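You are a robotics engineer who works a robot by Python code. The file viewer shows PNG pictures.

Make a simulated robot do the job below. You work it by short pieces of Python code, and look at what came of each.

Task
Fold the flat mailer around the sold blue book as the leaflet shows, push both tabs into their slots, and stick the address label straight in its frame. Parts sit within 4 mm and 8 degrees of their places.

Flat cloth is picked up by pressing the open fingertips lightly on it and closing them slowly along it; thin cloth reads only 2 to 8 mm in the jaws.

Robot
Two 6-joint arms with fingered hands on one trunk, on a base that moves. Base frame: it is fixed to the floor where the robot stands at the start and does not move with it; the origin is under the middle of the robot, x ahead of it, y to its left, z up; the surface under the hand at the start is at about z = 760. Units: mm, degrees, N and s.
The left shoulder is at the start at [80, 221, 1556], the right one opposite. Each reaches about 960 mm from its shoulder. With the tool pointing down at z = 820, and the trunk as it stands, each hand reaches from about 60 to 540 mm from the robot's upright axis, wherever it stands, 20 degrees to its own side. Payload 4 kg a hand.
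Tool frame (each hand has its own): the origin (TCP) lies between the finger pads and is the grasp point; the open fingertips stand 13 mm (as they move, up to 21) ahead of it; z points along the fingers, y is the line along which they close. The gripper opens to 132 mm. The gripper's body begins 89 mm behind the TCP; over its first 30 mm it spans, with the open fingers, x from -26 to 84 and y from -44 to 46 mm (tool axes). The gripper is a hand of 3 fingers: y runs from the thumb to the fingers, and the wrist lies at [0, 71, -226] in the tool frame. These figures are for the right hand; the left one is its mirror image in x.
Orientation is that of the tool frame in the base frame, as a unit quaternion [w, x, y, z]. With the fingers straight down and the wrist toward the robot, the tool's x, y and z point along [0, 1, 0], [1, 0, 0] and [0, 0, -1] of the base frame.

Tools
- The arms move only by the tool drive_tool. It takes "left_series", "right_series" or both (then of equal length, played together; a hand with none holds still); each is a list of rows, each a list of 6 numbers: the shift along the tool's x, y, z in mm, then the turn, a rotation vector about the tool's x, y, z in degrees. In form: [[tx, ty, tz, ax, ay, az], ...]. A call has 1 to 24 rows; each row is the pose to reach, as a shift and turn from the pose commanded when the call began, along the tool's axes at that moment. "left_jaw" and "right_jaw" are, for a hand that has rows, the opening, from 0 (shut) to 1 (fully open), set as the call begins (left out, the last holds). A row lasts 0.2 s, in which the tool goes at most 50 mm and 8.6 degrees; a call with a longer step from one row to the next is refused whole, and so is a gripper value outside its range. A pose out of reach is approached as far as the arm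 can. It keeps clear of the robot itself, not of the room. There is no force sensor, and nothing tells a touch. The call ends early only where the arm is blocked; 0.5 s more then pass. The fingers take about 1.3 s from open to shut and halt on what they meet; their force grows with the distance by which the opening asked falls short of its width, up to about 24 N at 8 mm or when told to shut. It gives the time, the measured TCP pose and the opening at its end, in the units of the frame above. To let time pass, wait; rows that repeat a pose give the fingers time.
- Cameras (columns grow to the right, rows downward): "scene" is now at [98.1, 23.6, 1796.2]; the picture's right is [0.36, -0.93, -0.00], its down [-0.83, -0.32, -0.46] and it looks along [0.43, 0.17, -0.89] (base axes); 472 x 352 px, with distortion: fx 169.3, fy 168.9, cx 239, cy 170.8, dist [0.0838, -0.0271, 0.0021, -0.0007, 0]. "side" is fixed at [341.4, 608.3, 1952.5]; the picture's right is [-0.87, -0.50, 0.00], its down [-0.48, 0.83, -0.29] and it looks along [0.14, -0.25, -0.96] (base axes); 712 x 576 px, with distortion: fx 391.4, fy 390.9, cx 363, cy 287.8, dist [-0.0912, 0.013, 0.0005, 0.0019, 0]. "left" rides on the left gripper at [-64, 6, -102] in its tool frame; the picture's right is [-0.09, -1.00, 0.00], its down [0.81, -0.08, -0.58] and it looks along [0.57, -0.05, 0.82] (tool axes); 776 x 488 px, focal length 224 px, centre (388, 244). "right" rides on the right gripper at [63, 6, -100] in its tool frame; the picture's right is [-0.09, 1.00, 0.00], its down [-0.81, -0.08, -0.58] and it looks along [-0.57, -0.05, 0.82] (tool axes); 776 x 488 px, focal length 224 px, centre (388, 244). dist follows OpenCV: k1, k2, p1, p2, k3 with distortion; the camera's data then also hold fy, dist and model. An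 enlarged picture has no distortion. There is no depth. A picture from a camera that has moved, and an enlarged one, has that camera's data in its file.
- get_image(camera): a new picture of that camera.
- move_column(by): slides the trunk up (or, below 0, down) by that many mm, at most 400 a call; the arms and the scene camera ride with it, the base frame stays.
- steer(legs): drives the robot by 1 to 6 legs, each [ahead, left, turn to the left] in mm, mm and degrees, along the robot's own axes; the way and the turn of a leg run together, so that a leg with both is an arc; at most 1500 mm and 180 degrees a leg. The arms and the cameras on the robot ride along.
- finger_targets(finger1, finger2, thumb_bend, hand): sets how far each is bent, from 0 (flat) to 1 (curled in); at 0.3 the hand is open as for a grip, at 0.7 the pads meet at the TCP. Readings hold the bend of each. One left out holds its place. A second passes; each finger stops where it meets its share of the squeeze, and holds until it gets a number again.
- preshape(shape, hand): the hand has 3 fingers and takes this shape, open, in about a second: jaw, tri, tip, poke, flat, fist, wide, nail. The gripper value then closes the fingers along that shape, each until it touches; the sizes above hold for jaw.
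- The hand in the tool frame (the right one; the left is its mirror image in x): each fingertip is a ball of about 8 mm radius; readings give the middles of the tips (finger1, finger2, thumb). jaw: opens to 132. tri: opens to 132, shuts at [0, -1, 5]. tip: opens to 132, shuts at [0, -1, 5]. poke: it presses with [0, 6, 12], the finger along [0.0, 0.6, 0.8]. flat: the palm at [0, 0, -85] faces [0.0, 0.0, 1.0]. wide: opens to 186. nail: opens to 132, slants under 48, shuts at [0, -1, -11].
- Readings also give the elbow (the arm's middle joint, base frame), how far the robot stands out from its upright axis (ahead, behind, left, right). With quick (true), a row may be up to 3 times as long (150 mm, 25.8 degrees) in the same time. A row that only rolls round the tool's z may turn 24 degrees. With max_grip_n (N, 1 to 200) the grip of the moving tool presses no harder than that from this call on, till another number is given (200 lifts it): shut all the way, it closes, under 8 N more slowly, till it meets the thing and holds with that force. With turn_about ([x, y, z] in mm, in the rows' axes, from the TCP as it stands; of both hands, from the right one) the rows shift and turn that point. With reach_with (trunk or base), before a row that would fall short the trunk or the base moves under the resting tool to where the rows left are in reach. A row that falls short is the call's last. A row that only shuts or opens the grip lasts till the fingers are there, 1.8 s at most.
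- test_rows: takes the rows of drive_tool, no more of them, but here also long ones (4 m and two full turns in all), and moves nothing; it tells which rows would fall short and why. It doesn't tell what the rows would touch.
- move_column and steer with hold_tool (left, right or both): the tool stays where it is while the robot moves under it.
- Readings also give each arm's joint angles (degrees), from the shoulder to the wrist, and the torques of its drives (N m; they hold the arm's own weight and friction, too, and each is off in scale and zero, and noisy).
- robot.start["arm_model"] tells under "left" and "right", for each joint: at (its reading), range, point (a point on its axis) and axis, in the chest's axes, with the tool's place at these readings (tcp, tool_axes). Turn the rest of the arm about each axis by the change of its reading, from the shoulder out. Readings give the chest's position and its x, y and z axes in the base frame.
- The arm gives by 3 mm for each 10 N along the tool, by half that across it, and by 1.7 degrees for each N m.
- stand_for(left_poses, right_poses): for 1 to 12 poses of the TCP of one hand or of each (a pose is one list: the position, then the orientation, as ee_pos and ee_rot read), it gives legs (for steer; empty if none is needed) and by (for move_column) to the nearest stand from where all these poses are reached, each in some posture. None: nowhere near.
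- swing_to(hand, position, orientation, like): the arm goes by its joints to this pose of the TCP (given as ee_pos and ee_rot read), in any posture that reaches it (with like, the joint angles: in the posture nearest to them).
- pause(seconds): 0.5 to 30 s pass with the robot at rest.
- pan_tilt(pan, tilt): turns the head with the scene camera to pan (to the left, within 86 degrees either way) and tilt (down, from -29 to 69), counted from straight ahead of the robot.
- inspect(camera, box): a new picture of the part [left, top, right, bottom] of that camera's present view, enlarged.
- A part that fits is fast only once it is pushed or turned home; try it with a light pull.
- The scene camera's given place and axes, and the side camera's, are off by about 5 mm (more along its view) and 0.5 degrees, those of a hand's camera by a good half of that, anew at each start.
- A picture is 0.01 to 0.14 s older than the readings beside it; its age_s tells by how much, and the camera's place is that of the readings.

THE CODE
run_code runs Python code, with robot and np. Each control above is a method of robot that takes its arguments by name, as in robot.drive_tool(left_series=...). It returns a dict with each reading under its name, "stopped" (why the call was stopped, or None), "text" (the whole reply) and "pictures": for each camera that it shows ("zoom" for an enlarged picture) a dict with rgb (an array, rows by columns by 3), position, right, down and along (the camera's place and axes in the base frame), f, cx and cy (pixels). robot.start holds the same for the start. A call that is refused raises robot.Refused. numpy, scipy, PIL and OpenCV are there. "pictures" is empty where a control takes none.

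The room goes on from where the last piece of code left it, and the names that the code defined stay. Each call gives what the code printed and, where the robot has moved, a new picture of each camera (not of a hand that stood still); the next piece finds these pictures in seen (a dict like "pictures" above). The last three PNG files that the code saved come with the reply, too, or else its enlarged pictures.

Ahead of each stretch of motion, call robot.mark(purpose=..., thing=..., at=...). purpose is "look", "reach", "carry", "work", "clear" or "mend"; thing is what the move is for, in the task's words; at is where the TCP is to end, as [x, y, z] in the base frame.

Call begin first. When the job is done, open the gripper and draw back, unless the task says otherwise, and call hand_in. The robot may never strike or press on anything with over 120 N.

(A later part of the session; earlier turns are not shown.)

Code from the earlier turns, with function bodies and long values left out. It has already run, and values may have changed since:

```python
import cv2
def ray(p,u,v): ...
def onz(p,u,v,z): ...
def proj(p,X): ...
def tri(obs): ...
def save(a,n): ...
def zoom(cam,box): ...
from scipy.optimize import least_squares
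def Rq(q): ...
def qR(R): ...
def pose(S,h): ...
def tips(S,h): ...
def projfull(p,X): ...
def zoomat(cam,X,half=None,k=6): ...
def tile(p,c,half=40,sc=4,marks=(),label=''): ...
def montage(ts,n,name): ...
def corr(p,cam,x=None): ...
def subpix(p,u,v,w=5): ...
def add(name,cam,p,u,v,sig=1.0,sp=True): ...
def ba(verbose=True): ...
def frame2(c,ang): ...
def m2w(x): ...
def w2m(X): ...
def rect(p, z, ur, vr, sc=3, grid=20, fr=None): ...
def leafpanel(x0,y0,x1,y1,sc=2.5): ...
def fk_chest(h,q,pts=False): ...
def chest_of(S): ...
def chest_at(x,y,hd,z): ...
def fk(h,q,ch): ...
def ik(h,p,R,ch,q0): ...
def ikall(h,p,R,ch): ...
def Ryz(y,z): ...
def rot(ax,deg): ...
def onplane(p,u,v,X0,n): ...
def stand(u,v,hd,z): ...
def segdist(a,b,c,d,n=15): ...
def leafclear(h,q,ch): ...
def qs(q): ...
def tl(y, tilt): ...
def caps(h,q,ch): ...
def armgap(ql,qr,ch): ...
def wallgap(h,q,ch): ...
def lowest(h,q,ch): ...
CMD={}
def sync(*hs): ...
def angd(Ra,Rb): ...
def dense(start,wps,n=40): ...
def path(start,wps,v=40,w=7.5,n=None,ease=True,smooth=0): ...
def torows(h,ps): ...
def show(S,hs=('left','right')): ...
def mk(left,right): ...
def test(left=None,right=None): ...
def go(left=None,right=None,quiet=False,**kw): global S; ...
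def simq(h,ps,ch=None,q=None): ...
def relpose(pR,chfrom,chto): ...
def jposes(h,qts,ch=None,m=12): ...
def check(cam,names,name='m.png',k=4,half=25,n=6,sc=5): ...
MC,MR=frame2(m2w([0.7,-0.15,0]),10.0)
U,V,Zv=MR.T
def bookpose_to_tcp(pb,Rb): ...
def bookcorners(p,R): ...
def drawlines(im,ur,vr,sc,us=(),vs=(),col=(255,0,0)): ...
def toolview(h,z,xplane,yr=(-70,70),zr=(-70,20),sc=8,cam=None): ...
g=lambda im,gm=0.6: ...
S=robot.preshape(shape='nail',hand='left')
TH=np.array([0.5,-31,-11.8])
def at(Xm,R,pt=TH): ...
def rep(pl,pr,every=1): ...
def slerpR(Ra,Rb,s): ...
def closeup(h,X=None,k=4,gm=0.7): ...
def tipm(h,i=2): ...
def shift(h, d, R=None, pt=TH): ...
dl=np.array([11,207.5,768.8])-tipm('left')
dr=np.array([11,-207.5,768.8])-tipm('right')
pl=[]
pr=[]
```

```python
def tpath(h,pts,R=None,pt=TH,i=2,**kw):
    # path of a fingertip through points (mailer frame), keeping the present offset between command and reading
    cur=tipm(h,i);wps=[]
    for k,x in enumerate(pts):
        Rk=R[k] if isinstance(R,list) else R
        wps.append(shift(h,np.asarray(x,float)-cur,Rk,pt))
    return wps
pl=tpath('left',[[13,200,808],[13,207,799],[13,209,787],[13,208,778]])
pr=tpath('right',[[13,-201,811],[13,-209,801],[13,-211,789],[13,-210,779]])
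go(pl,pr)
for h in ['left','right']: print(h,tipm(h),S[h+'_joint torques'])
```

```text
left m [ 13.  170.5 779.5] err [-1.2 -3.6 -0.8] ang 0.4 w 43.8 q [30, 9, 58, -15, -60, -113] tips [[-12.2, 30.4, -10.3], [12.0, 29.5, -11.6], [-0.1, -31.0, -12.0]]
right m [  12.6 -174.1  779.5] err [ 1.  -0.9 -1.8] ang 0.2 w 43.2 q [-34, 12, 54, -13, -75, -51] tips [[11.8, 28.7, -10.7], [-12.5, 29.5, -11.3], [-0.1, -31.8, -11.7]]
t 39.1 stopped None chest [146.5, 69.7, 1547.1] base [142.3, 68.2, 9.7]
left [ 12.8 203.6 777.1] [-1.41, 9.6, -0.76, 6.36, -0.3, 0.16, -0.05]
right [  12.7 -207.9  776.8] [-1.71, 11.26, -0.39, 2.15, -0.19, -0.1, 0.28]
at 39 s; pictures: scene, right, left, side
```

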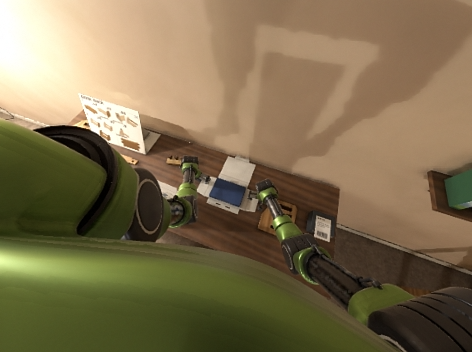

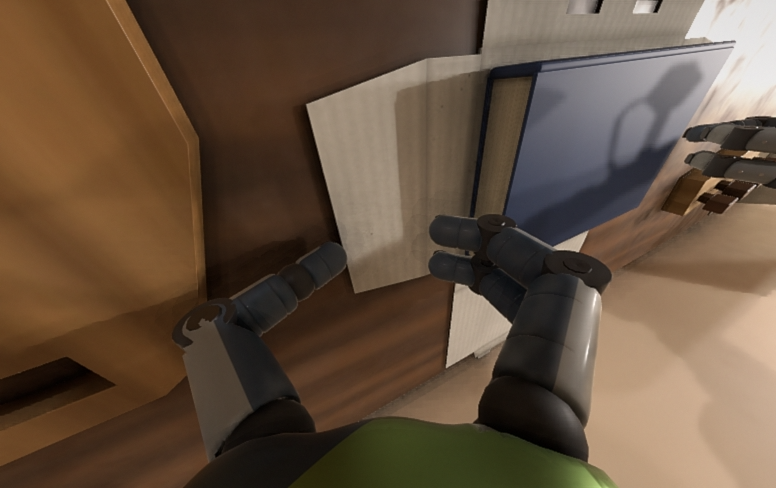

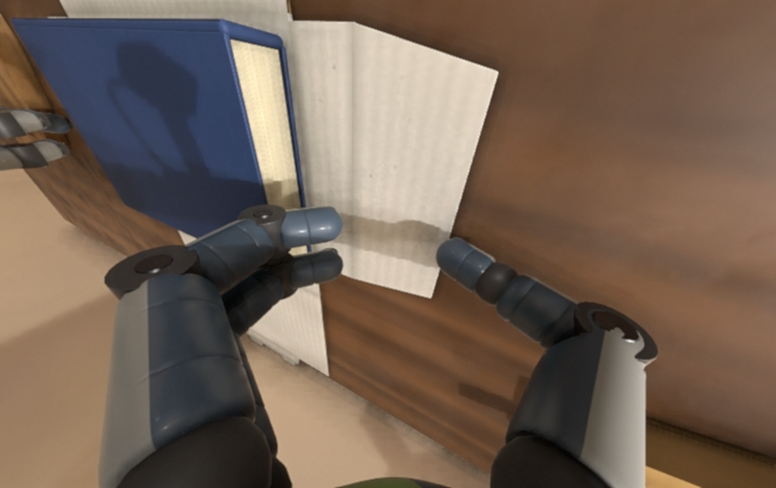

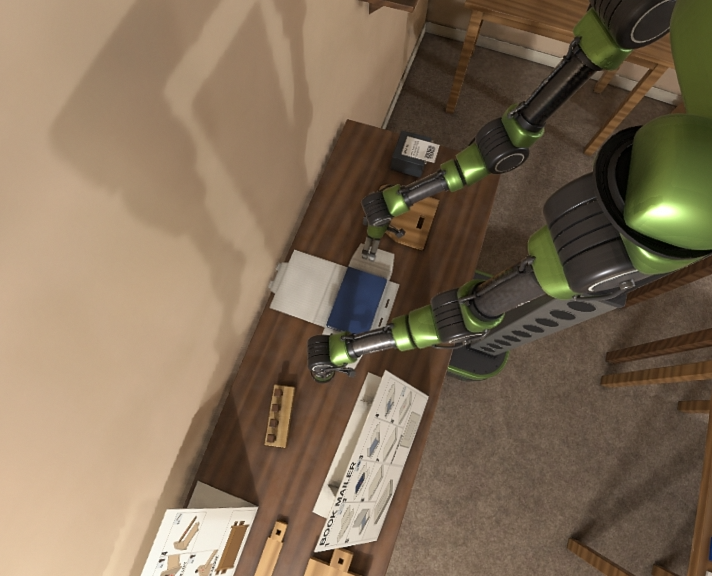

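```python
def corner(cam,Xm,k=4,w=7,rad=25):
    # strongest corner near the predicted place of a point (mailer frame)
    X=m2w(Xm);z=zoomat(cam,X,k=k);zc=corr(z,cam);c=proj(zc,X)-0.5
    gr=cv2.cvtColor(z['rgb'],cv2.COLOR_RGB2GRAY);m=np.zeros_like(gr);cv2.circle(m,(int(c[0]),int(c[1])),rad,255,-1)
    f=cv2.goodFeaturesToTrack(gr,1,0.01,5,mask=m,blockSize=9)
    uv=c if f is None else cv2.cornerSubPix(gr.astype(np.float32),f,(w,w),(-1,-1),(3,50,0.01)).ravel()
    return zc,uv,tile(z,uv,30,4,[tuple(uv),(*c,1)],cam)
def locate(items,n=6):
    ts=[];out={}
    for nm,Xm,cams in items:
        ob=[]
        for c in cams:
            zc,uv,tl_=corner(c,Xm,k=6 if c in('side','scene') else 3);ob.append((zc,uv[0]+.5,uv[1]+.5));ts.append(tl_)
        if len(ob)>1:
            X,res=tri(ob);out[nm]=w2m(X);print(nm,w2m(X),res)
        else: X=onz(*ob[0],Xm[2]);out[nm]=w2m(X);print(nm,'on z',w2m(X))
    montage(ts,n,'loc.png');return out
o=locate([('fR1',[58.5,-197,767],['right','side']),('fR2',[-57,-197,767],['right','side','left']),('fL2',[-57,197,767],['left','scene']),('fL1',[58.5,197,767],['left','scene']),('frR',[-105,-104,763],['side','scene']),('lidR',[258.8,-104,763],['side','right'])])
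```

```text
fR1 [  48.7 -197.1  771.8] [array([  7.4, -11.9]), array([-1. , -5.4])]
fR2 [ -55.  -197.7  770.4] [array([16.9, 10.5]), array([-1.3, -4.9]), array([ -0.9, -12.4])]
fL2 [-57.1 196.  748.6] [array([-11.4,  11.7]), array([-1.4,  0.8])]
fL1 [ 47.9 196.8 771.5] [array([ -7.2, -13.9]), array([-1.4, -2.3])]
frR [-104.1 -104.9  762.7] [array([-0.5, -0.5]), array([-0.3,  0.3])]
lidR [ 259.3 -103.7  763.7] [array([-0.1, -0.9]), array([ 0.5, -1. ])]
at 39 s; pictures: loc.png
```

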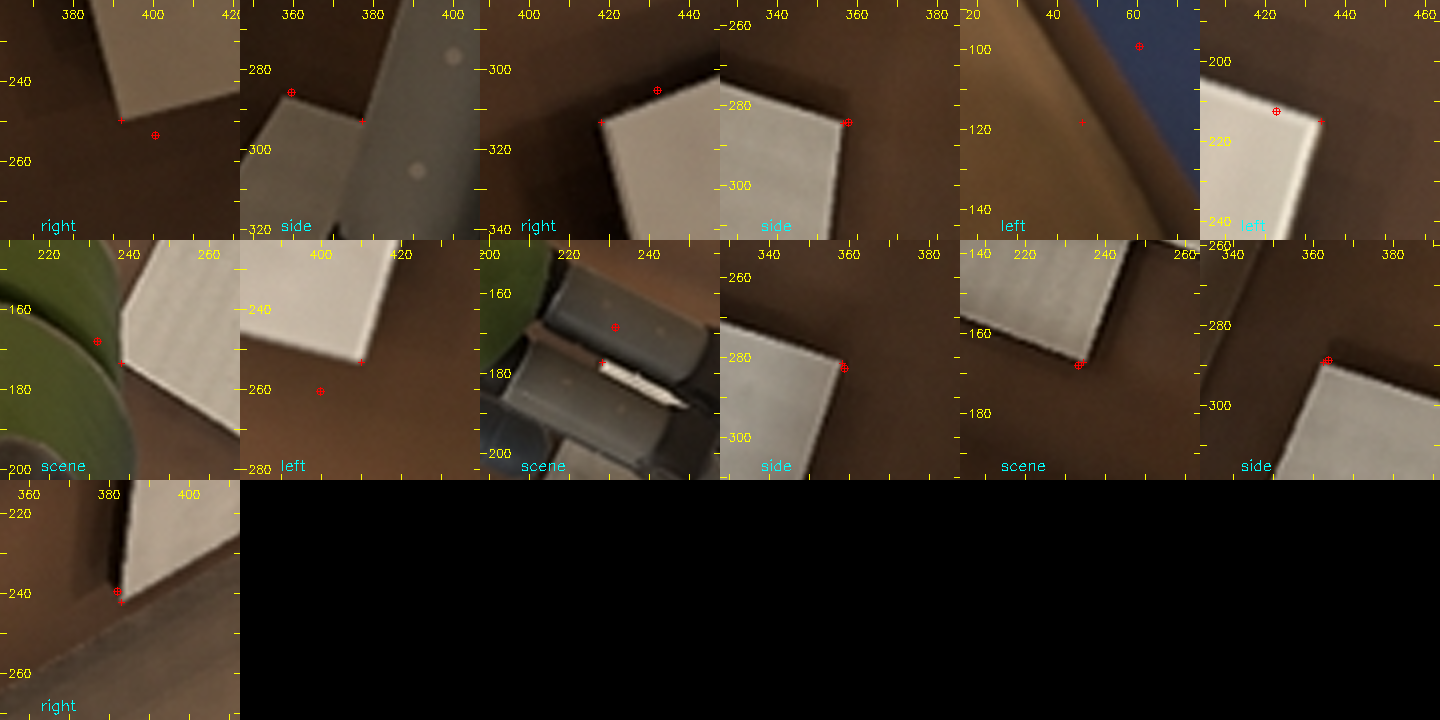

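```python
for cam,sg in [('left',1),('right',-1)]:
    for u0 in [58.8,-56.6]:
        zc,uv,_=corner(cam,[u0,sg*198,767],k=3)
        print(cam,u0,w2m(onplane(zc,uv[0]+.5,uv[1]+.5,m2w([u0,0,0]),U)),'cam',w2m(zc['position']))
```

```text
left 58.8 [ 58.8 198.3 763.6] cam [-48.4 205.6 868.9]
left -56.6 [-56.6 198.5 770.4] cam [-48.4 205.6 868.9]
right 58.8 [  58.8 -198.3  764.7] cam [ -59.8 -214.   878.4]
right -56.6 [ -56.6 -200.3  775.7] cam [ -59.8 -214.   878.4]
at 39 s; pictures: 263_zoom.png, 265_zoom.png, 267_zoom.png
```

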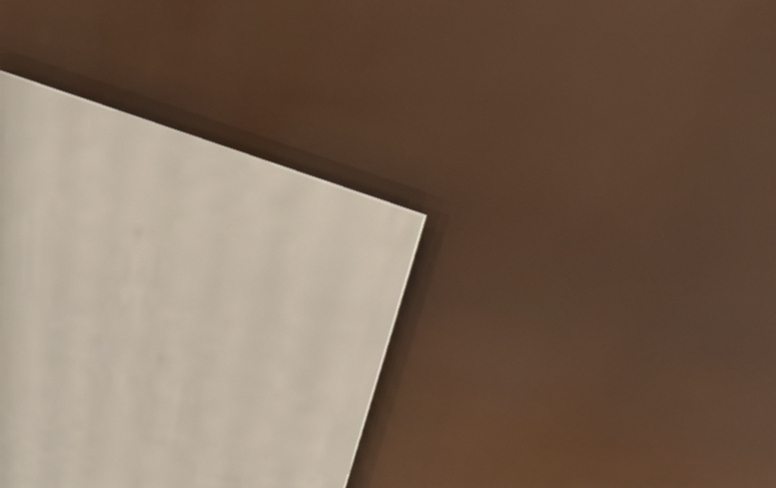

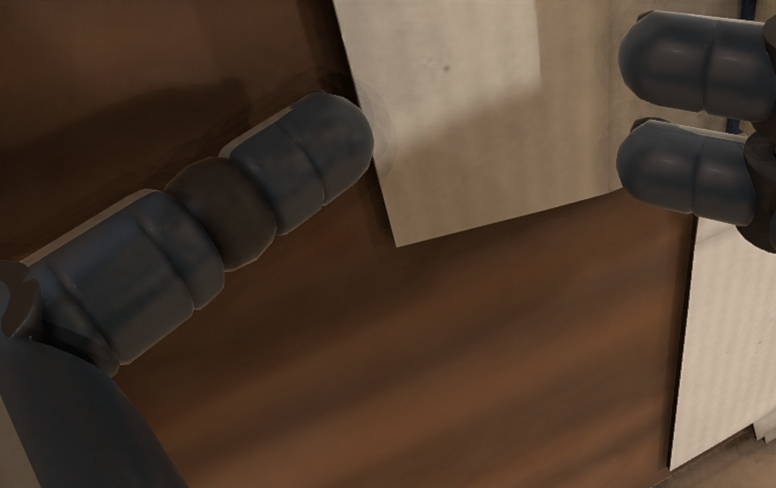

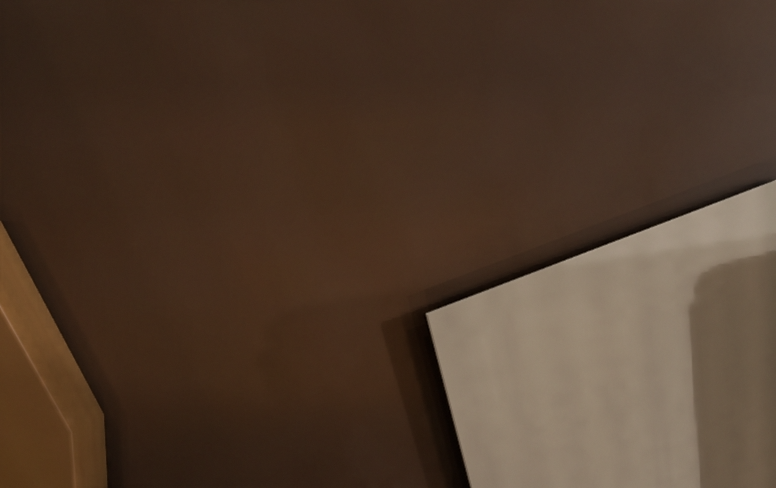

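```python
robot.mark(purpose="work",thing="side flaps of the mailer",at=m2w([44,165,772]).tolist())
pl=tpath('left',[[28,207,777],[44,208,773],[44,207,768.3],[44,203,768.3],[44,198.5,768.3]])
pr=tpath('right',[[-1,-208,777],[-15,-208,773.5],[-15,-207,769.8],[-15,-203,769.8],[-15,-198.5,769.8]])
go(pl,pr)
for h in ['left','right']: print(h,tipm(h),S[h+'_joint torques'])
save(np.hstack([closeup('left'),closeup('right')]),'a.png')
```

```text
left m [ 44.7 169.6 771.9] err [-0.7  0.7  0.4] ang 0.4 w 45.3 q [28, 14, 49, -16, -57, -109] tips [[-12.2, 30.4, -10.3], [12.0, 29.5, -11.6], [-1.2, -32.5, -11.9]]
right m [ -16.3 -166.7  774.2] err [-0.3 -2.9 -0.1] ang 0.4 w 45.1 q [-38, 10, 56, -13, -75, -48] tips [[11.8, 28.7, -10.7], [-12.5, 29.5, -11.3], [0.1, -33.5, -12.4]]
t 40.7 stopped None chest [144.6, 69.7, 1548.1] base [142.3, 68.2, 9.7]
left [ 43.3 204.1 769. ] [-1.89, 8.08, -1.06, 4.68, 0.59, -0.23, 0.04]
right [ -16.4 -202.3  771.5] [-3.04, 11.3, -0.9, 2.19, 0.79, 0.26, 0.17]
at 41 s; pictures: scene, right, left, side, a.png
```

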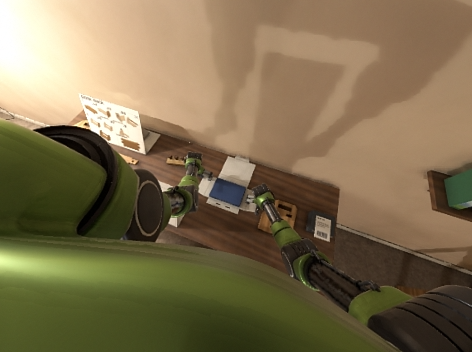

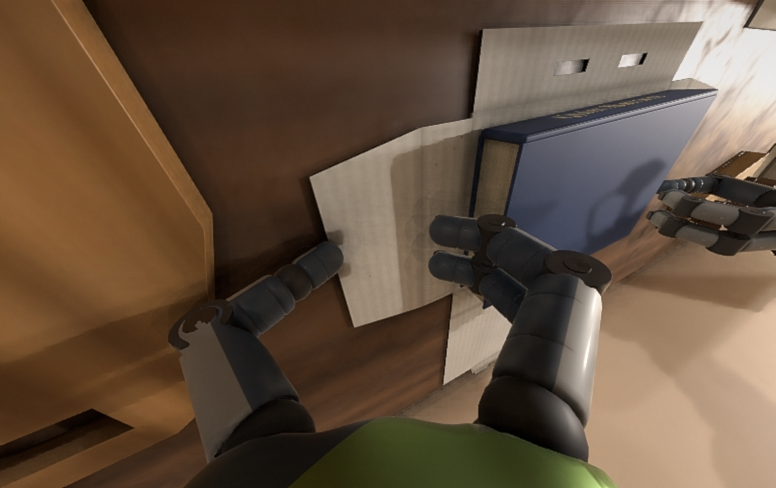

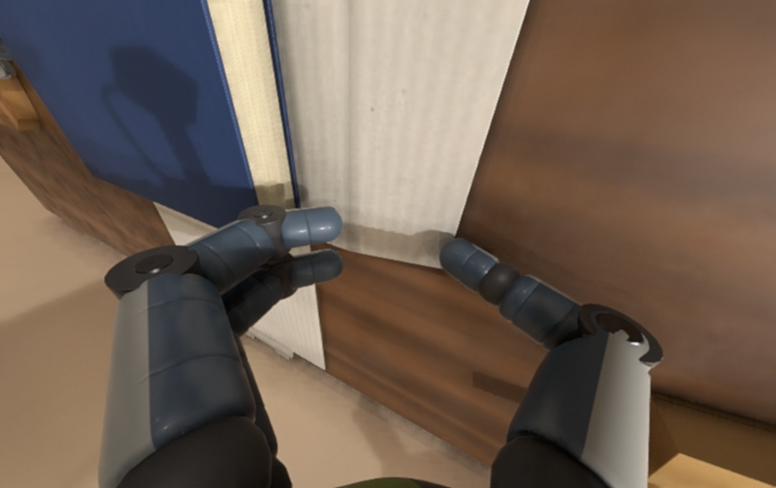

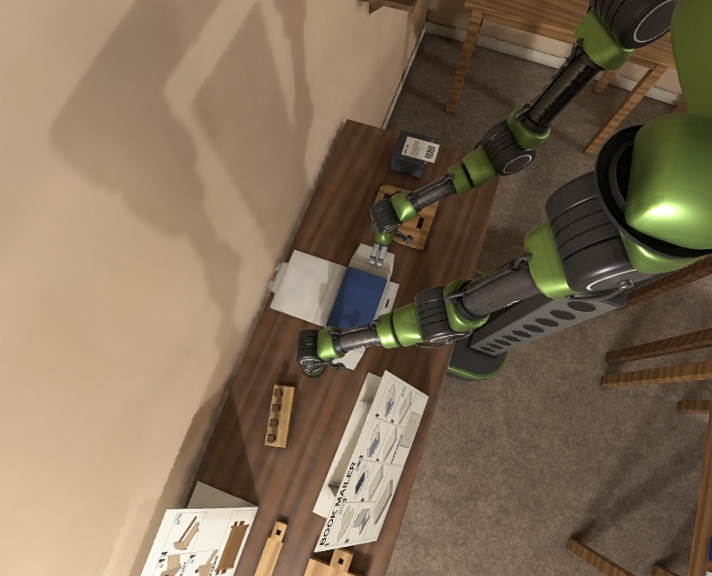

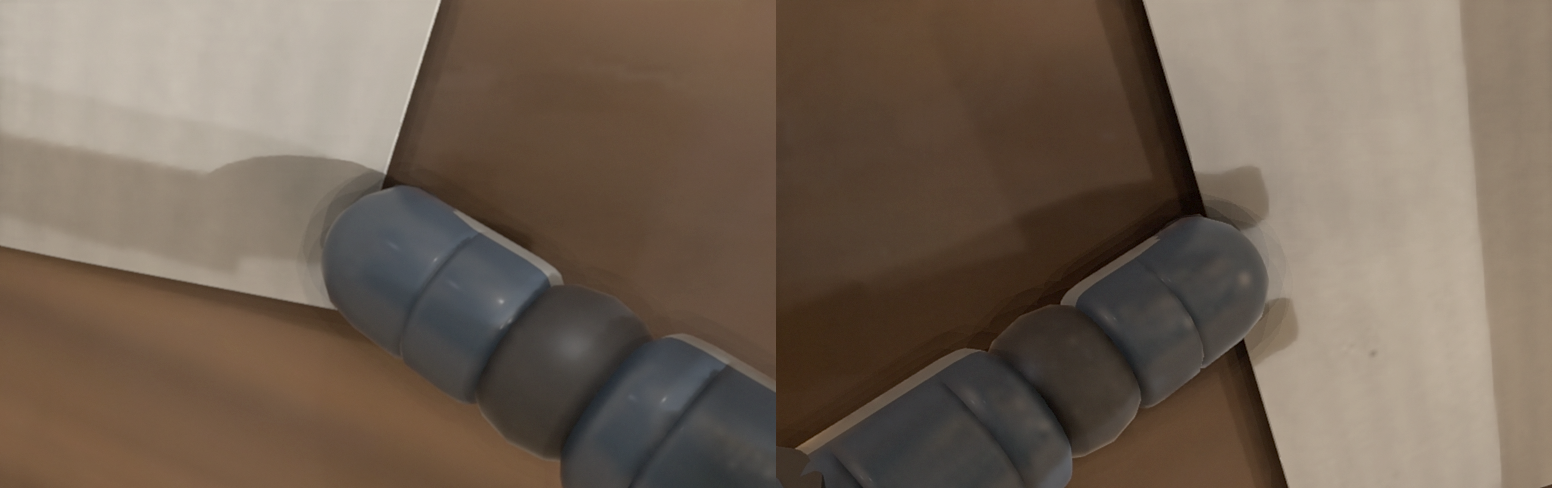

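```python
def edge(t1,t2,s=0,L1=33.5,L2=60):
    a,b=np.radians(t1),np.radians(t1+t2)
    return np.array([L1*np.cos(a)+(L2-s)*np.cos(b)-(L1+L2),L1*np.sin(a)+(L2-s)*np.sin(b)])
FL0={h:CMD[h] for h in ['left','right']}
def flaprow(h,t1,t2,s=0,out=0,up=0):
    sg=1 if h=='left' else -1;d=edge(t1,t2,s);p,R=FL0[h]
    return (p+MR@[0,sg*(d[0]+out),d[1]+up+1.5],R)
seq=[(0.3,0.5,0),(1,2.5,0),(2.5,6,0),(5,12,.3),(9,19,.7),(15,25,1.2),(23,30,1.8),(32,34,2.4),(41,38,3),(50,41,3.3),(56,43,3.5)]
pl=[flaprow('left',a,b,0,o) for a,b,o in seq];pr=[flaprow('right',a,b,0,o) for a,b,o in seq]
rep(pl,pr,5)
go(pl,pr)
for h in ['left','right']: print(h,tipm(h),S[h+'_joint torques'])
```

```text
0 [28, 16, 47, -16, -57, -109] 0 [-37, 10, 56, -12, -75, -49] 0 gap 146 leaf 64 wall 206 267
5 [26, 10, 64, -15, -68, -111] 0 [-39, 8, 67, -12, -85, -49] 0 gap 119 leaf 77 wall 206 267
10 [17, 4, 79, -15, -78, -104] 0 [-46, 13, 67, -10, -91, -44] 0 gap 15 leaf 115 wall 206 267
left m [ 43.   87.  860.4] err [-2.4 -1.3  0.3] ang 0.4 w 43.8 q [17, 2, 81, -15, -79, -104] tips [[-12.2, 30.4, -10.3], [12.0, 29.5, -11.6], [-0.3, -30.8, -12.3]]
right m [-15.6 -83.4 861.6] err [ 0.4 -0.3 -1.3] ang 0.2 w 43.2 q [-46, 12, 68, -11, -92, -43] tips [[11.8, 28.7, -10.7], [-12.5, 29.5, -11.3], [-0.9, -31.1, -11.5]]
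t 43.5 stopped None chest [145.4, 70.5, 1548.7] base [142.2, 68.2, 9.7]
left [ 42.6 120.1 858.5] [-0.54, 9.08, -0.84, 6.65, -0.1, 0.06, -0.05]
right [ -14.8 -116.5  859. ] [-1.46, 12.27, -0.64, 2.73, 0.0, -0.11, 0.24]
at 43 s; pictures: scene, right, left, side
```

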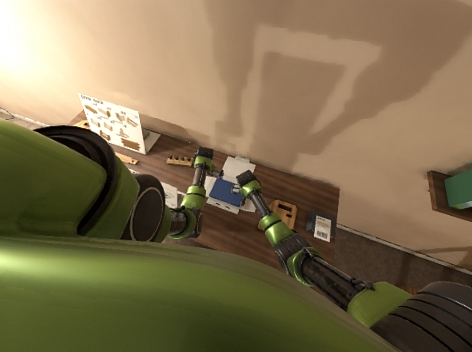

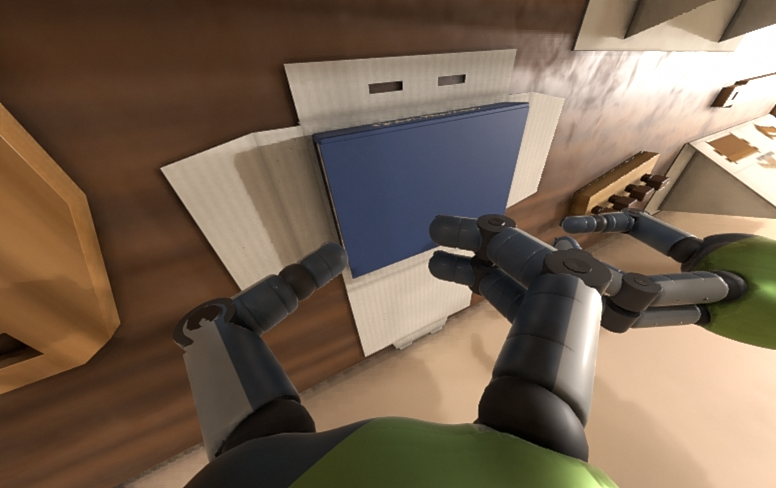

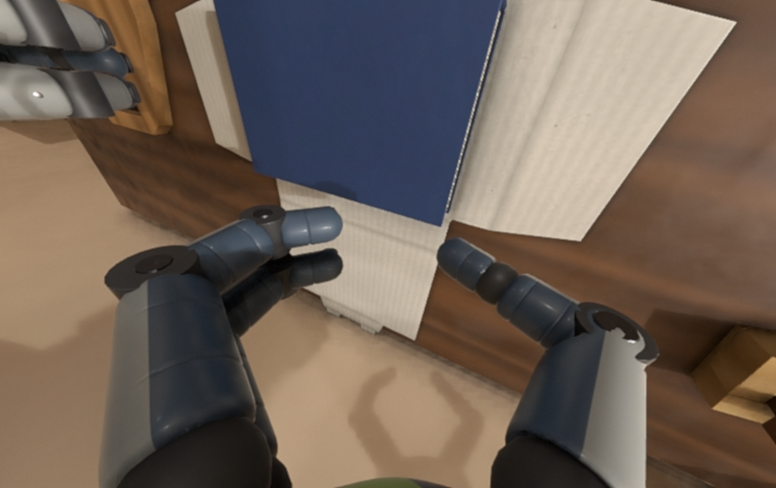

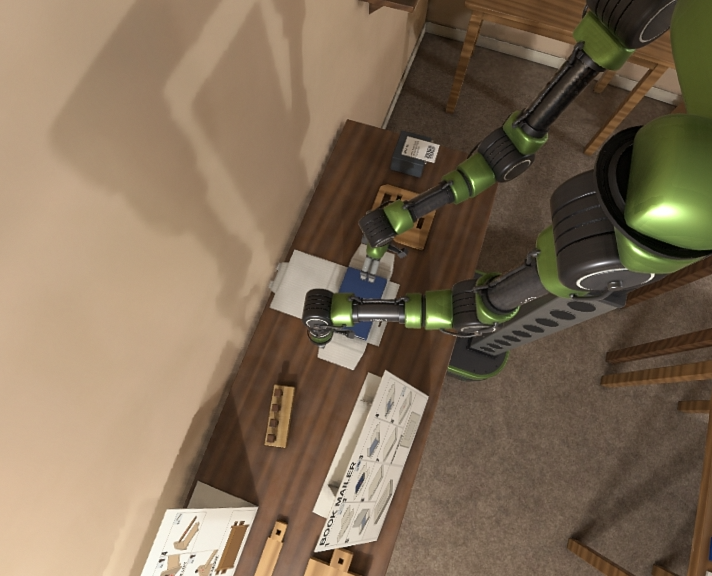

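```python
o=locate([('fR2',[-57,-197,767],['right','side']),('fR1',[58.5,-197,767],['left','side']),('fL2',[-57,197,767],['left','side','right']),('fL1',[58.5,197,767],['left','side']),('frR',[-105,-104,763],['right','scene']),('frL',[-105,104,763],['right','side'])],7)
```

```text
fR2 [ -57.4 -198.4  761.5] [array([ 1.8, -0.7]), array([ 0.1, -0.6])]
fR1 [  58.8 -197.6  763.6] [array([-0.5, -1.3]), array([-0.9, -0.1])]
fL2 [-56.7 198.5 763. ] [array([-7.2, -1.9]), array([-0.6,  1.1]), array([1. , 0.3])]
fL1 [ 58.8 197.7 766.7] [array([ 0.8, -0.5]), array([-0.3, -0.3])]
frR [-105.4 -104.5  767.4] [array([ 0.2, -0. ]), array([0., 0.])]
frL [-105.1  104.3  762.7] [array([-0.2,  1.5]), array([0.7, 0.2])]
at 43 s; pictures: loc.png
```

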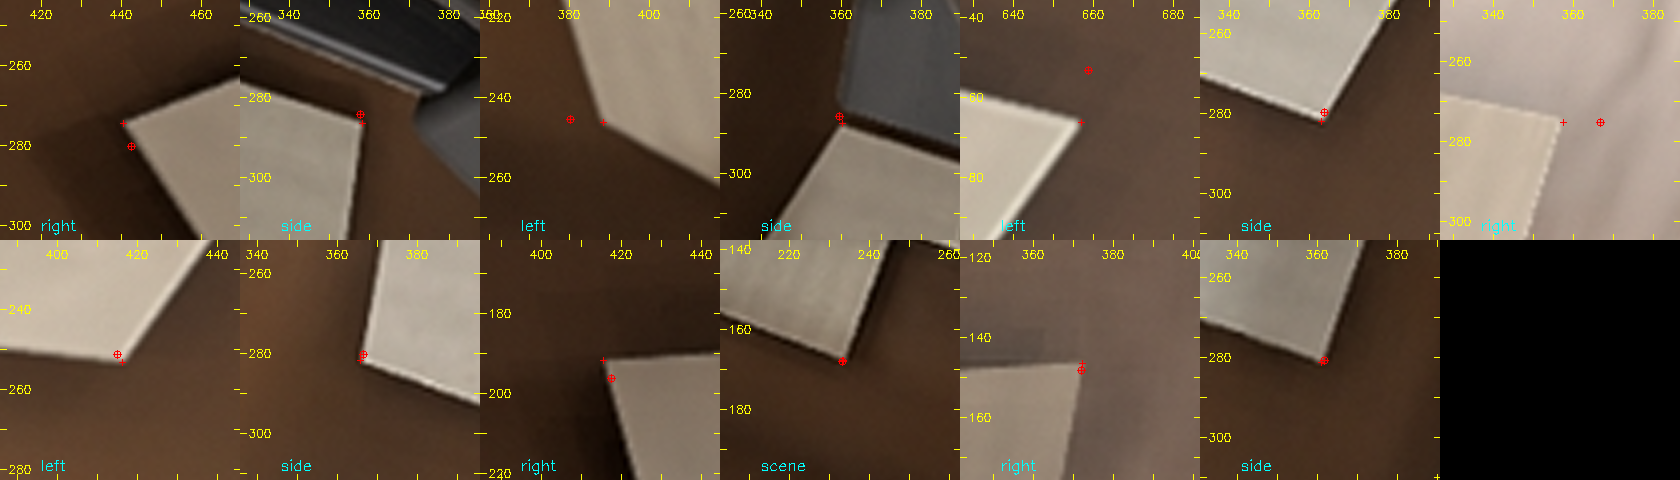

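```python
robot.mark(purpose="mend",thing="side flaps of the mailer",at=m2w([20,165,772]).tolist())
pl=path(CMD['left'],tpath('left',[[28,185,815],[20,208,778]]),v=35,smooth=8)
pr=path(CMD['right'],tpath('right',[[12,-185,815],[20,-208,779]]),n=len(pl),smooth=8)
pl+=tpath('left',[[20,207.5,770],[20,206,767],[20,202,767],[20,198,767]]);pr+=tpath('right',[[20,-207.5,772],[20,-206,769.3],[20,-202,769.3],[20,-198,769.3]])
go(pl,pr)
for h in ['left','right']: print(h,tipm(h),S[h+'_joint torques'])
save(np.hstack([closeup('left'),closeup('right')]),'a.png')
```

```text
left m [ 20.9 169.3 771.6] err [-2.   3.1  3. ] ang 0.6 w 45.2 q [29, 10, 54, -16, -58, -111] tips [[-12.2, 30.4, -10.3], [12.0, 29.5, -11.6], [0.0, -31.9, -12.8]]
right m [  19.  -166.9  773. ] err [ 0.3 -2.2 -0.2] ang 0.5 w 44.6 q [-35, 15, 48, -13, -72, -50] tips [[11.8, 28.7, -10.7], [-12.5, 29.5, -11.3], [-0.2, -32.1, -12.4]]
t 45.8 stopped None chest [143.6, 69.1, 1548.5] base [142.2, 68.3, 9.7]
left [ 20.7 203.6 770. ] [-2.75, 6.03, -0.52, 2.44, 1.44, -0.1, 0.09]
right [  19.2 -201.3  770.9] [-3.32, 13.09, -0.68, 2.05, 0.57, 0.31, 0.29]
at 46 s; pictures: scene, right, left, side, a.png
```

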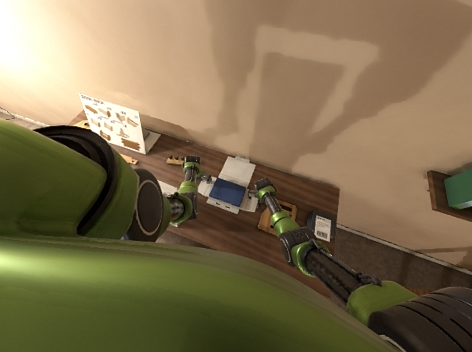

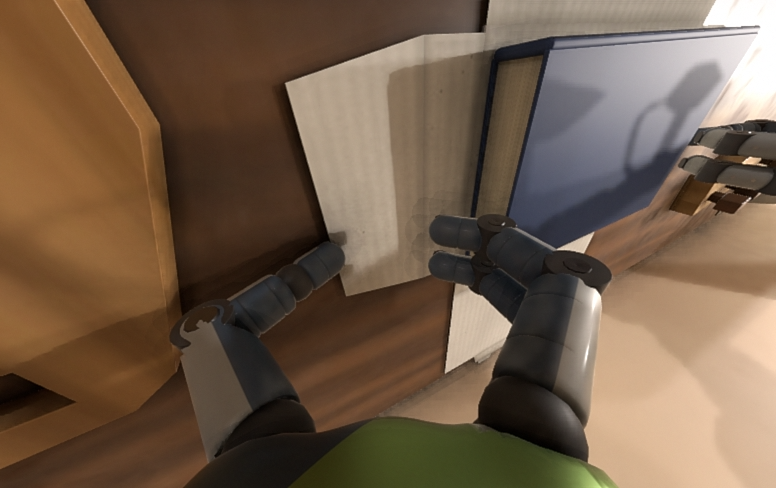

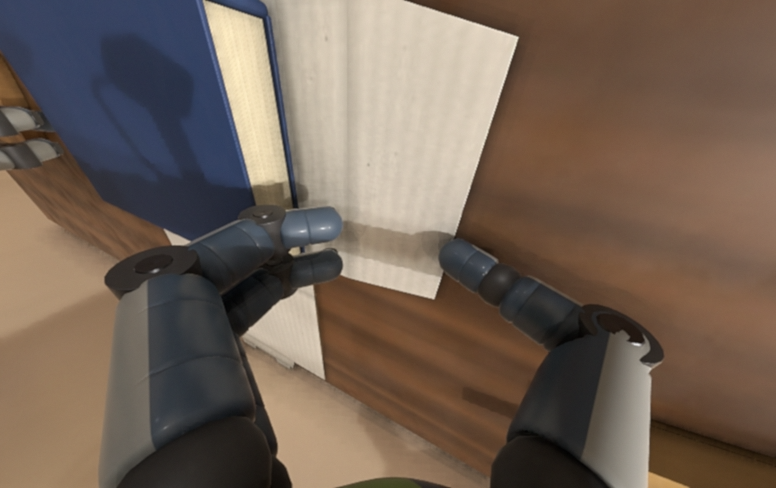

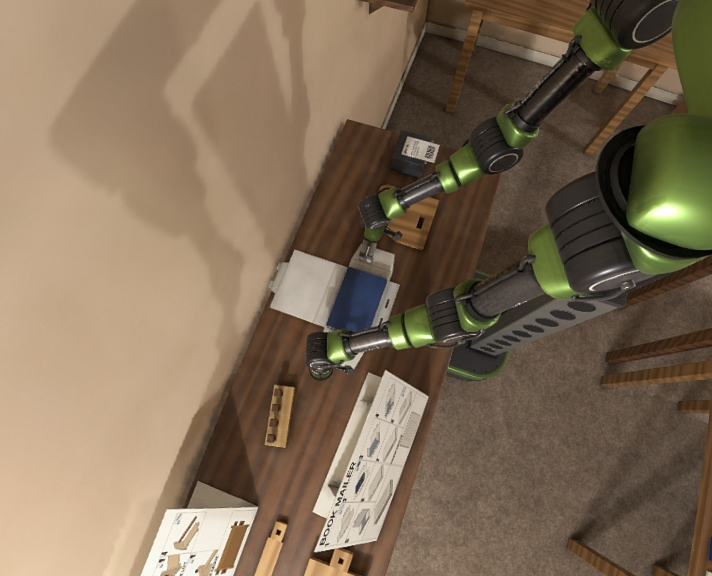

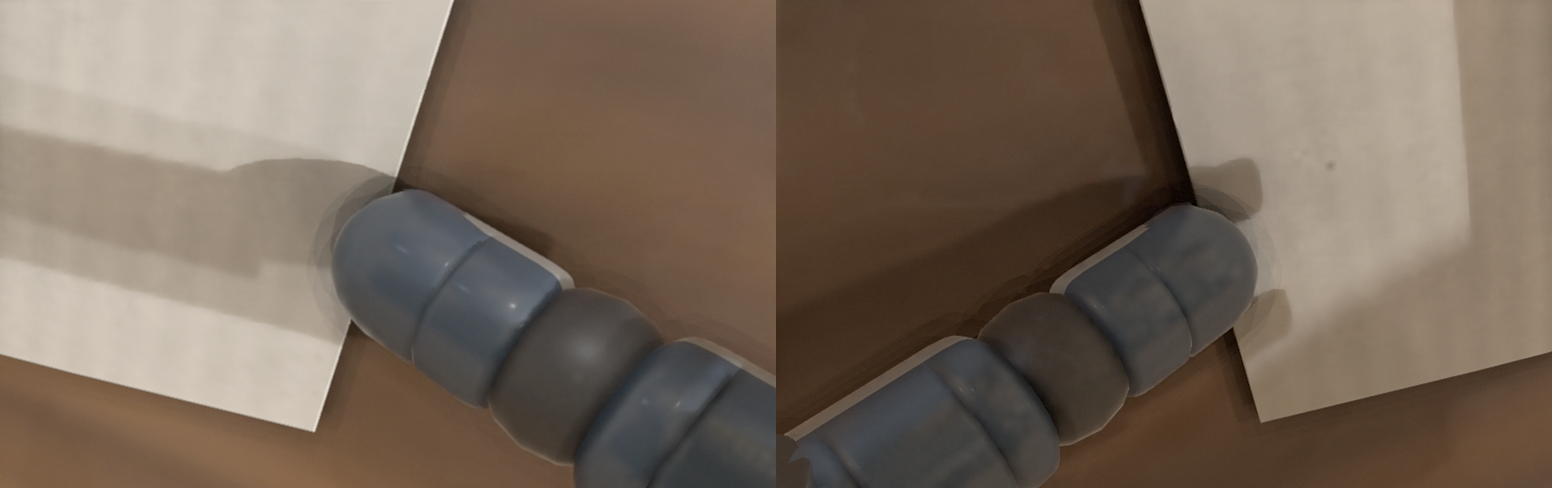

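```python
robot.mark(purpose="work",thing="side flaps of the mailer",at=m2w([20,160,805]).tolist())
pl=[];pr=[]
for th,rr in [(0.5,93.3),(2,93.3),(5,93.1),(9,92.8),(14,92.3),(20,91.5)]:
    a=np.radians(th);dv=rr*np.cos(a)-93.3;dz=rr*np.sin(a)
    pl.append(shift('left',[0,dv+0.5,dz+3.5]));pr.append(shift('right',[0,-dv,dz+2]))
go(pl,pr)
for h in ['left','right']: print(h,tipm(h),S[h+'_joint torques'])
save(np.hstack([closeup('left'),closeup('right')]),'a.png')
```

```text
left m [ 22.  160.4 805.1] err [-0.9  1.1  1.7] ang 0.4 w 45.2 q [28, 7, 66, -15, -66, -112] tips [[-12.2, 30.4, -10.3], [12.0, 29.5, -11.6], [0.0, -31.9, -12.8]]
right m [  18.3 -162.1  806.5] err [-0.4 -4.8  0. ] ang 0.7 w 43.4 q [-36, 12, 59, -13, -80, -51] tips [[11.8, 28.7, -10.7], [-12.5, 29.5, -11.3], [0.7, -30.8, -12.6]]
t 47.7 stopped None chest [144.6, 69.9, 1547.8] base [142.3, 68.3, 9.7]
left [ 21.9 194.8 803.5] [-3.73, 5.29, -0.92, 4.11, 2.34, -1.05, -0.08]
right [  17.6 -195.4  805.3] [-3.87, 13.46, -0.74, 3.74, 1.43, 0.91, 0.19]
at 48 s; pictures: scene, right, left, side, a.png
```

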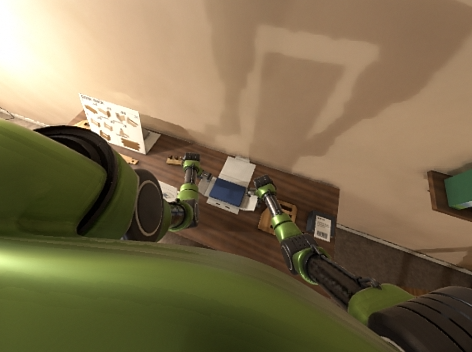

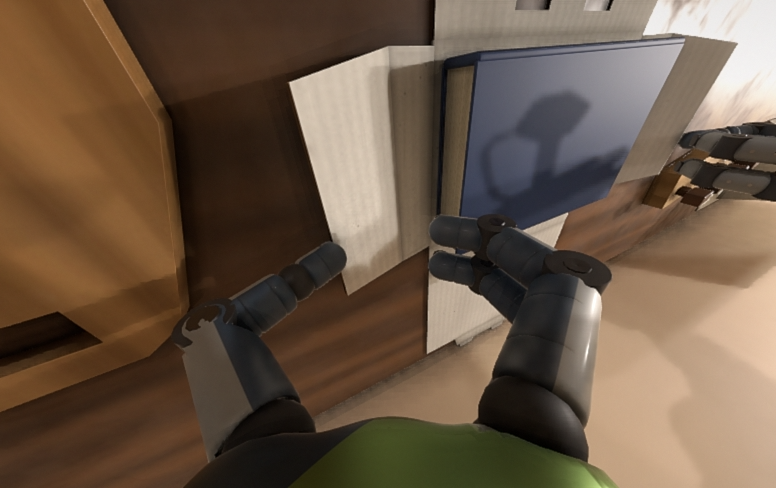

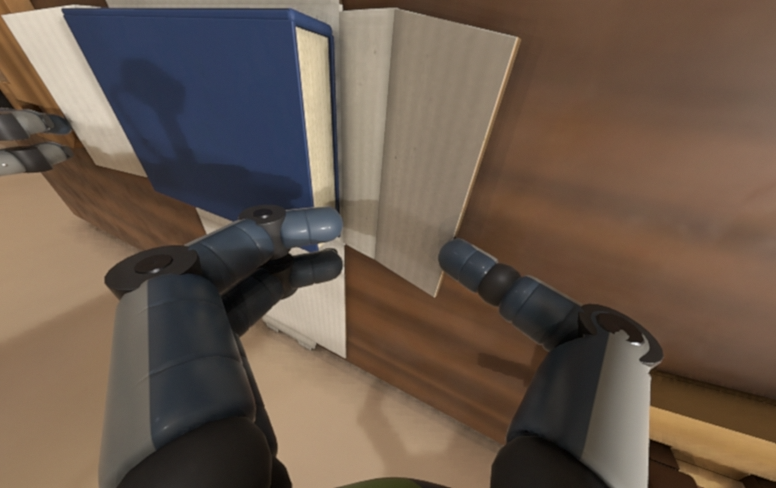

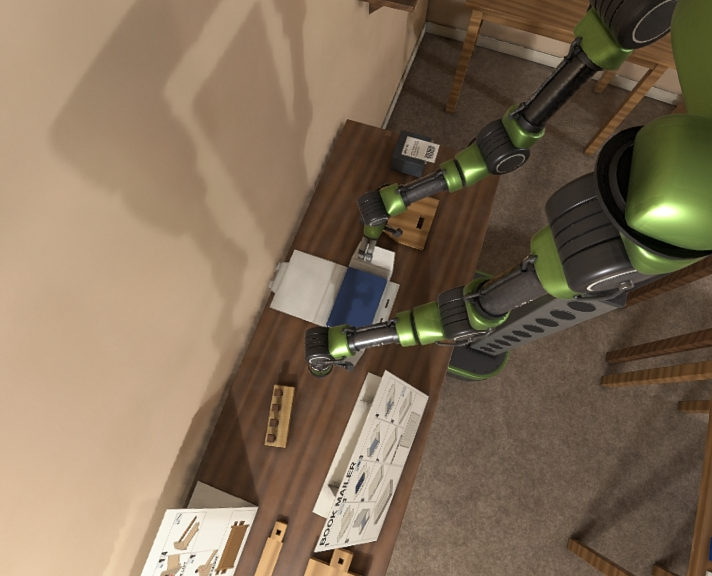

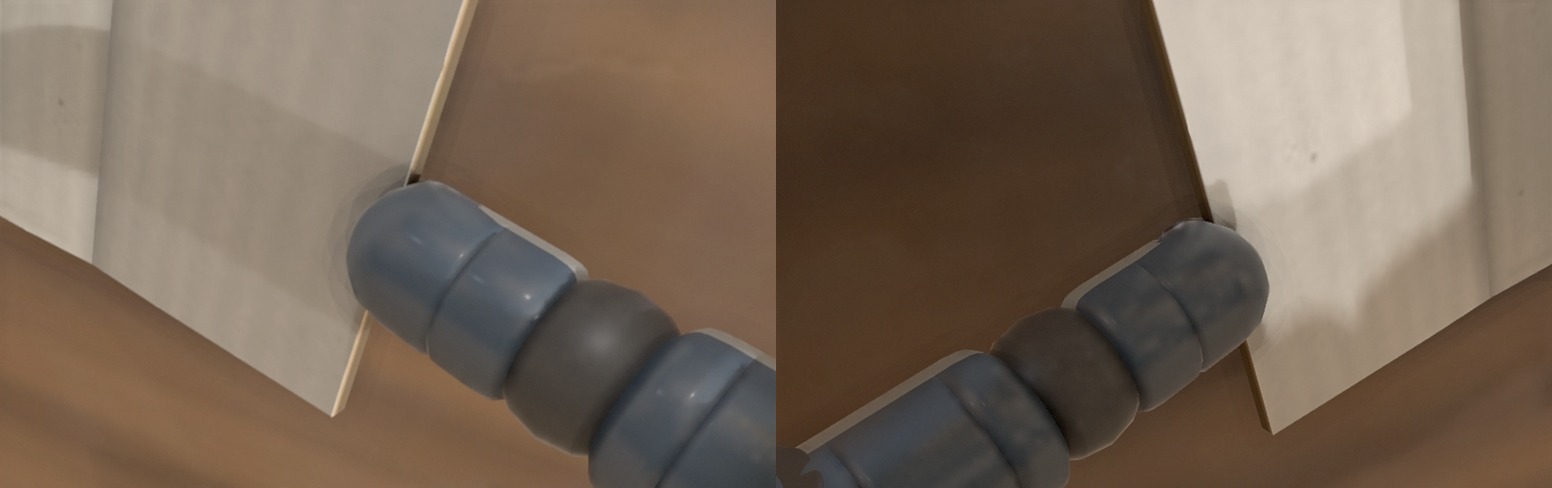

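```python
DIM=dict(bu=72.3,bv=104.5,w=33.3,f=60,fw=32.8,bw=37,lid=149.3,tk=22,tb=9,z0=761.5)
ST_=dict(du=0,dv=0,yaw=0,L1=0,L2=0,R1=0,R2=0,F=0,B=0,D=0,K=0,TL=0,TR=0)
def panels(st,off=1.5):
    D=DIM;out={}
    def chain(org,out_dir,side_dir,specs):
        o=np.array(org,float);ang=0;od=np.array(out_dir,float);sd=np.array(side_dir,float);up=np.array([0,0,1.])
        for name,a,L,(s0a,s0b),(s1a,s1b) in specs:
            ang+=a;t=np.radians(ang);d=od*np.cos(t)+up*np.sin(t);n=-od*np.sin(t)+up*np.cos(t)
            out[name]=np.array([o+sd*s0a,o+d*L+sd*s1a,o+d*L+sd*s1b,o+sd*s0b])+n*off
            o=o+d*L
        return o,ang
    z=D['z0']
    for s,k in [(1,'L'),(-1,'R')]:
        chain([0,s*D['bv'],z],[0,s,0],[1,0,0],[(k+'1',st[k+'1'],D['w'],(-70,70),(-70,70)),(k+'2',st[k+'2'],D['f'],(-70,70),(-57.7,57.7))])
    chain([-D['bu'],0,z],[-1,0,0],[0,1,0],[('F',st['F'],D['fw'],(-104,104),(-104,104))])
    t=np.radians(st['F']);d=np.array([-np.cos(t),0,np.sin(t)]);n=np.array([np.sin(t),0,np.cos(t)]);o=np.array([-D['bu'],0,z])+n*off
    for s,k in [(1,'SL'),(-1,'SR')]: out[k]=np.array([o+d*a+[0,s*b,0] for a,b in [(11.7,17.3),(18.2,17.3),(18.2,46.7),(11.7,46.7)]])
    base=[('B',st['B'],D['bw'],(-104,104),(-104,104)),('D',st['D'],D['lid'],(-104,104),(-104,104)),('K',st['K'],D['tk'],(-56,56),(-50,50))]
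    chain([D['bu'],0,z],[1,0,0],[0,1,0],base+[('TL',st['TL'],D['tb'],(19,45),(21,43))])
    chain([D['bu'],0,z],[1,0,0],[0,1,0],base+[('TR',st['TR'],D['tb'],(-45,-19),(-43,-21))])
    out['base']=np.array([[a*D['bu'],b*D['bv'],z+off] for a,b in [(-1,-1),(-1,1),(1,1),(1,-1)]])
    Rz=rot([0,0,1],st['yaw'])
    return {k:v@Rz.T+[st['du'],st['dv'],0] for k,v in out.items()}
def overlay(z,cam,st,keys=None,offs=(1.5,),gm=0.8):
    zc=corr(z,cam);im=g(z['rgb'],gm).copy()
    for off,col in zip(offs,[(255,0,0),(0,255,0)]):
      for k,v in panels(st,off).items():
        if keys and k not in keys: continue
        for a,b in zip(v,np.roll(v,-1,0)):
            X=m2w(np.linspace(a,b,max(3,int(np.linalg.norm(a-b)/2))));ok=(X-zc['position'])@zc['along']>10
            for c in proj(zc,X[ok]):
                if np.abs(c).max()<5000: cv2.circle(im,(int(round(c[0]-.5)),int(round(c[1]-.5))),0,col,-1); cv2.circle(im,(int(round(c[0]+.5)),int(round(c[1]-.5))),0,col,-1)
    return im
def fit(st,free,obs):
    # obs: (picture, cam, panel, corner, offset, u, v)
    def f(x):
        s=dict(st);s.update(zip(free,x));r=[]
        for z,cam,k,i,off,u,v in obs:
            zc=corr(z,cam);X=m2w(panels(s,off)[k][i]);r+=list((proj(zc,X)-[u+.5,v+.5])*((X-zc['position'])@zc['along'])/zc['f'])
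        return np.r_[r,1e-3*(x-np.array([st[k] for k in free]))]
    s=least_squares(f,np.array([st[k] for k in free],float),diff_step=None,x_scale=1.0)
    o=dict(st);o.update(zip(free,s.x));print({k:round(float(o[k]),1) for k in free},'res mm',np.round(s.fun[:-len(free)],1));return o
pL=robot.get_image(camera='left')['pictures']['left'];pR=robot.get_image(camera='right')['pictures']['right']
st=fit(dict(ST_,L1=10,L2=20,R1=10,R2=20),['L1','L2','R1','R2','dv'],[(pL,'left','L2',1,1.5,516,37),(pL,'left','L2',2,1.5,436,296),(pL,'left','L2',0,1.5,394,8),(pL,'left','L2',3,1.5,376,258),(pL,'left','R2',1,1.5,8,12),
 (pR,'right','R2',1,1.5,290,82),(pR,'right','R2',2,1.5,349,294),(pR,'right','R2',0,1.5,388,46),(pR,'right','R2',3,1.5,403,260),(pR,'right','L2',1,1.5,737,43)])
save(np.hstack([overlay(pL,'left',st),overlay(pR,'right',st)]),'a.png')
print(panels(st,0)['L2'][1],panels(st,0)['R2'][1])
```

```text
{'L1': 7.1, 'L2': 19.0, 'R1': 10.9, 'R2': 13.8, 'dv': 0.7} res mm [ 0.9 -0.5  0.3 -1.5  0.9 -0.6 -0.5 -0.9 -2.2  3.8 -0.5 -1.  -1.2 -2.2  0.3 -1.8 -0.4 -1.5  0.6 -2.6]
[-57.7 192.1 792. ] [ -57.7 -191.   792.8]
at 48 s; pictures: a.png
```

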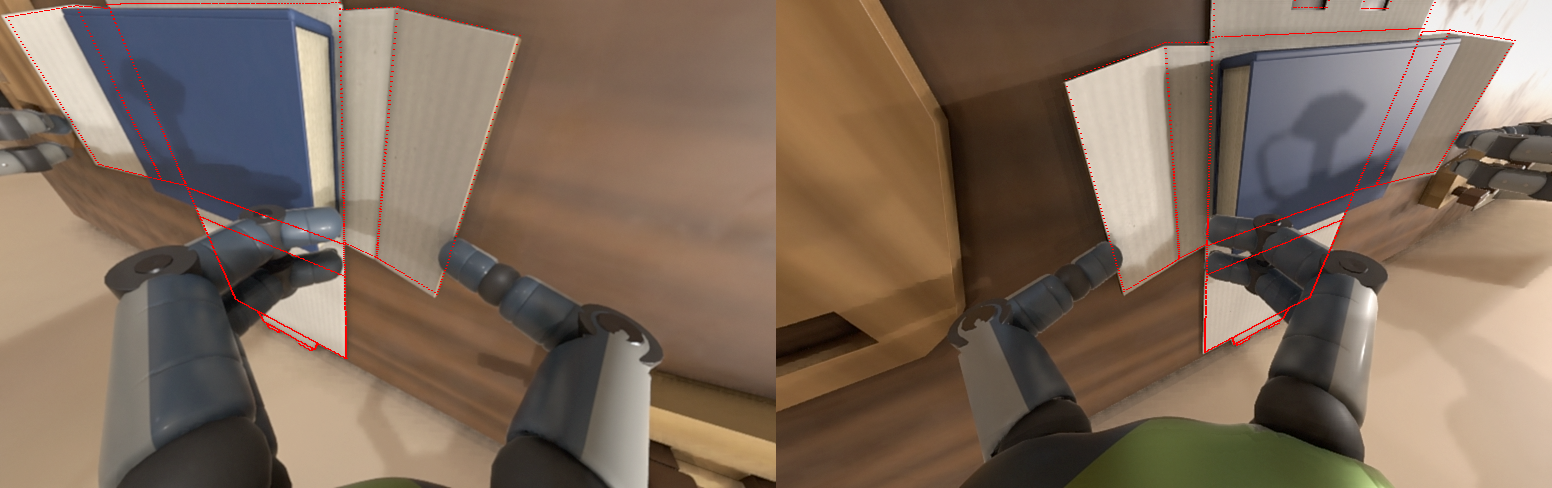

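```python
e0=edge(9,17);pl=[];pr=[]
for a,b in [(10,24),(11.5,32),(14,39),(17,45),(21,50),(25,53)]:
    d=edge(a,b)-e0
    pl.append(shift('left',[0,d[0],d[1]]));pr.append(shift('right',[0,-d[0],d[1]]))
go(pl,pr)
for h in ['left','right']: print(h,tipm(h),S[h+'_joint torques'])
save(np.hstack([closeup('left'),closeup('right')]),'a.png')
```

```text
left m [ 20.4 113.3 842.1] err [-2.5 -1.9 -2.6] ang 0.3 w 44.2 q [22, 1, 79, -14, -75, -109] tips [[-12.2, 30.4, -10.3], [12.0, 29.5, -11.6], [0.1, -30.7, -12.4]]
right m [  20.7 -113.3  845.8] err [ 2.  -0.1 -2. ] ang 0.4 w 43.5 q [-40, 15, 62, -12, -87, -48] tips [[11.8, 28.7, -10.7], [-12.5, 29.5, -11.3], [0.7, -30.8, -12.6]]
t 49.4 stopped None chest [145.1, 70.0, 1547.7] base [142.3, 68.2, 9.7]
left [ 20.3 146.4 840.3] [-0.28, 8.88, -0.97, 6.96, -0.15, 0.03, -0.12]
right [  19.9 -146.5  844.4] [-1.3, 12.92, -0.72, 2.38, 0.0, -0.22, 0.21]
at 49 s; pictures: scene, right, left, side, a.png
```

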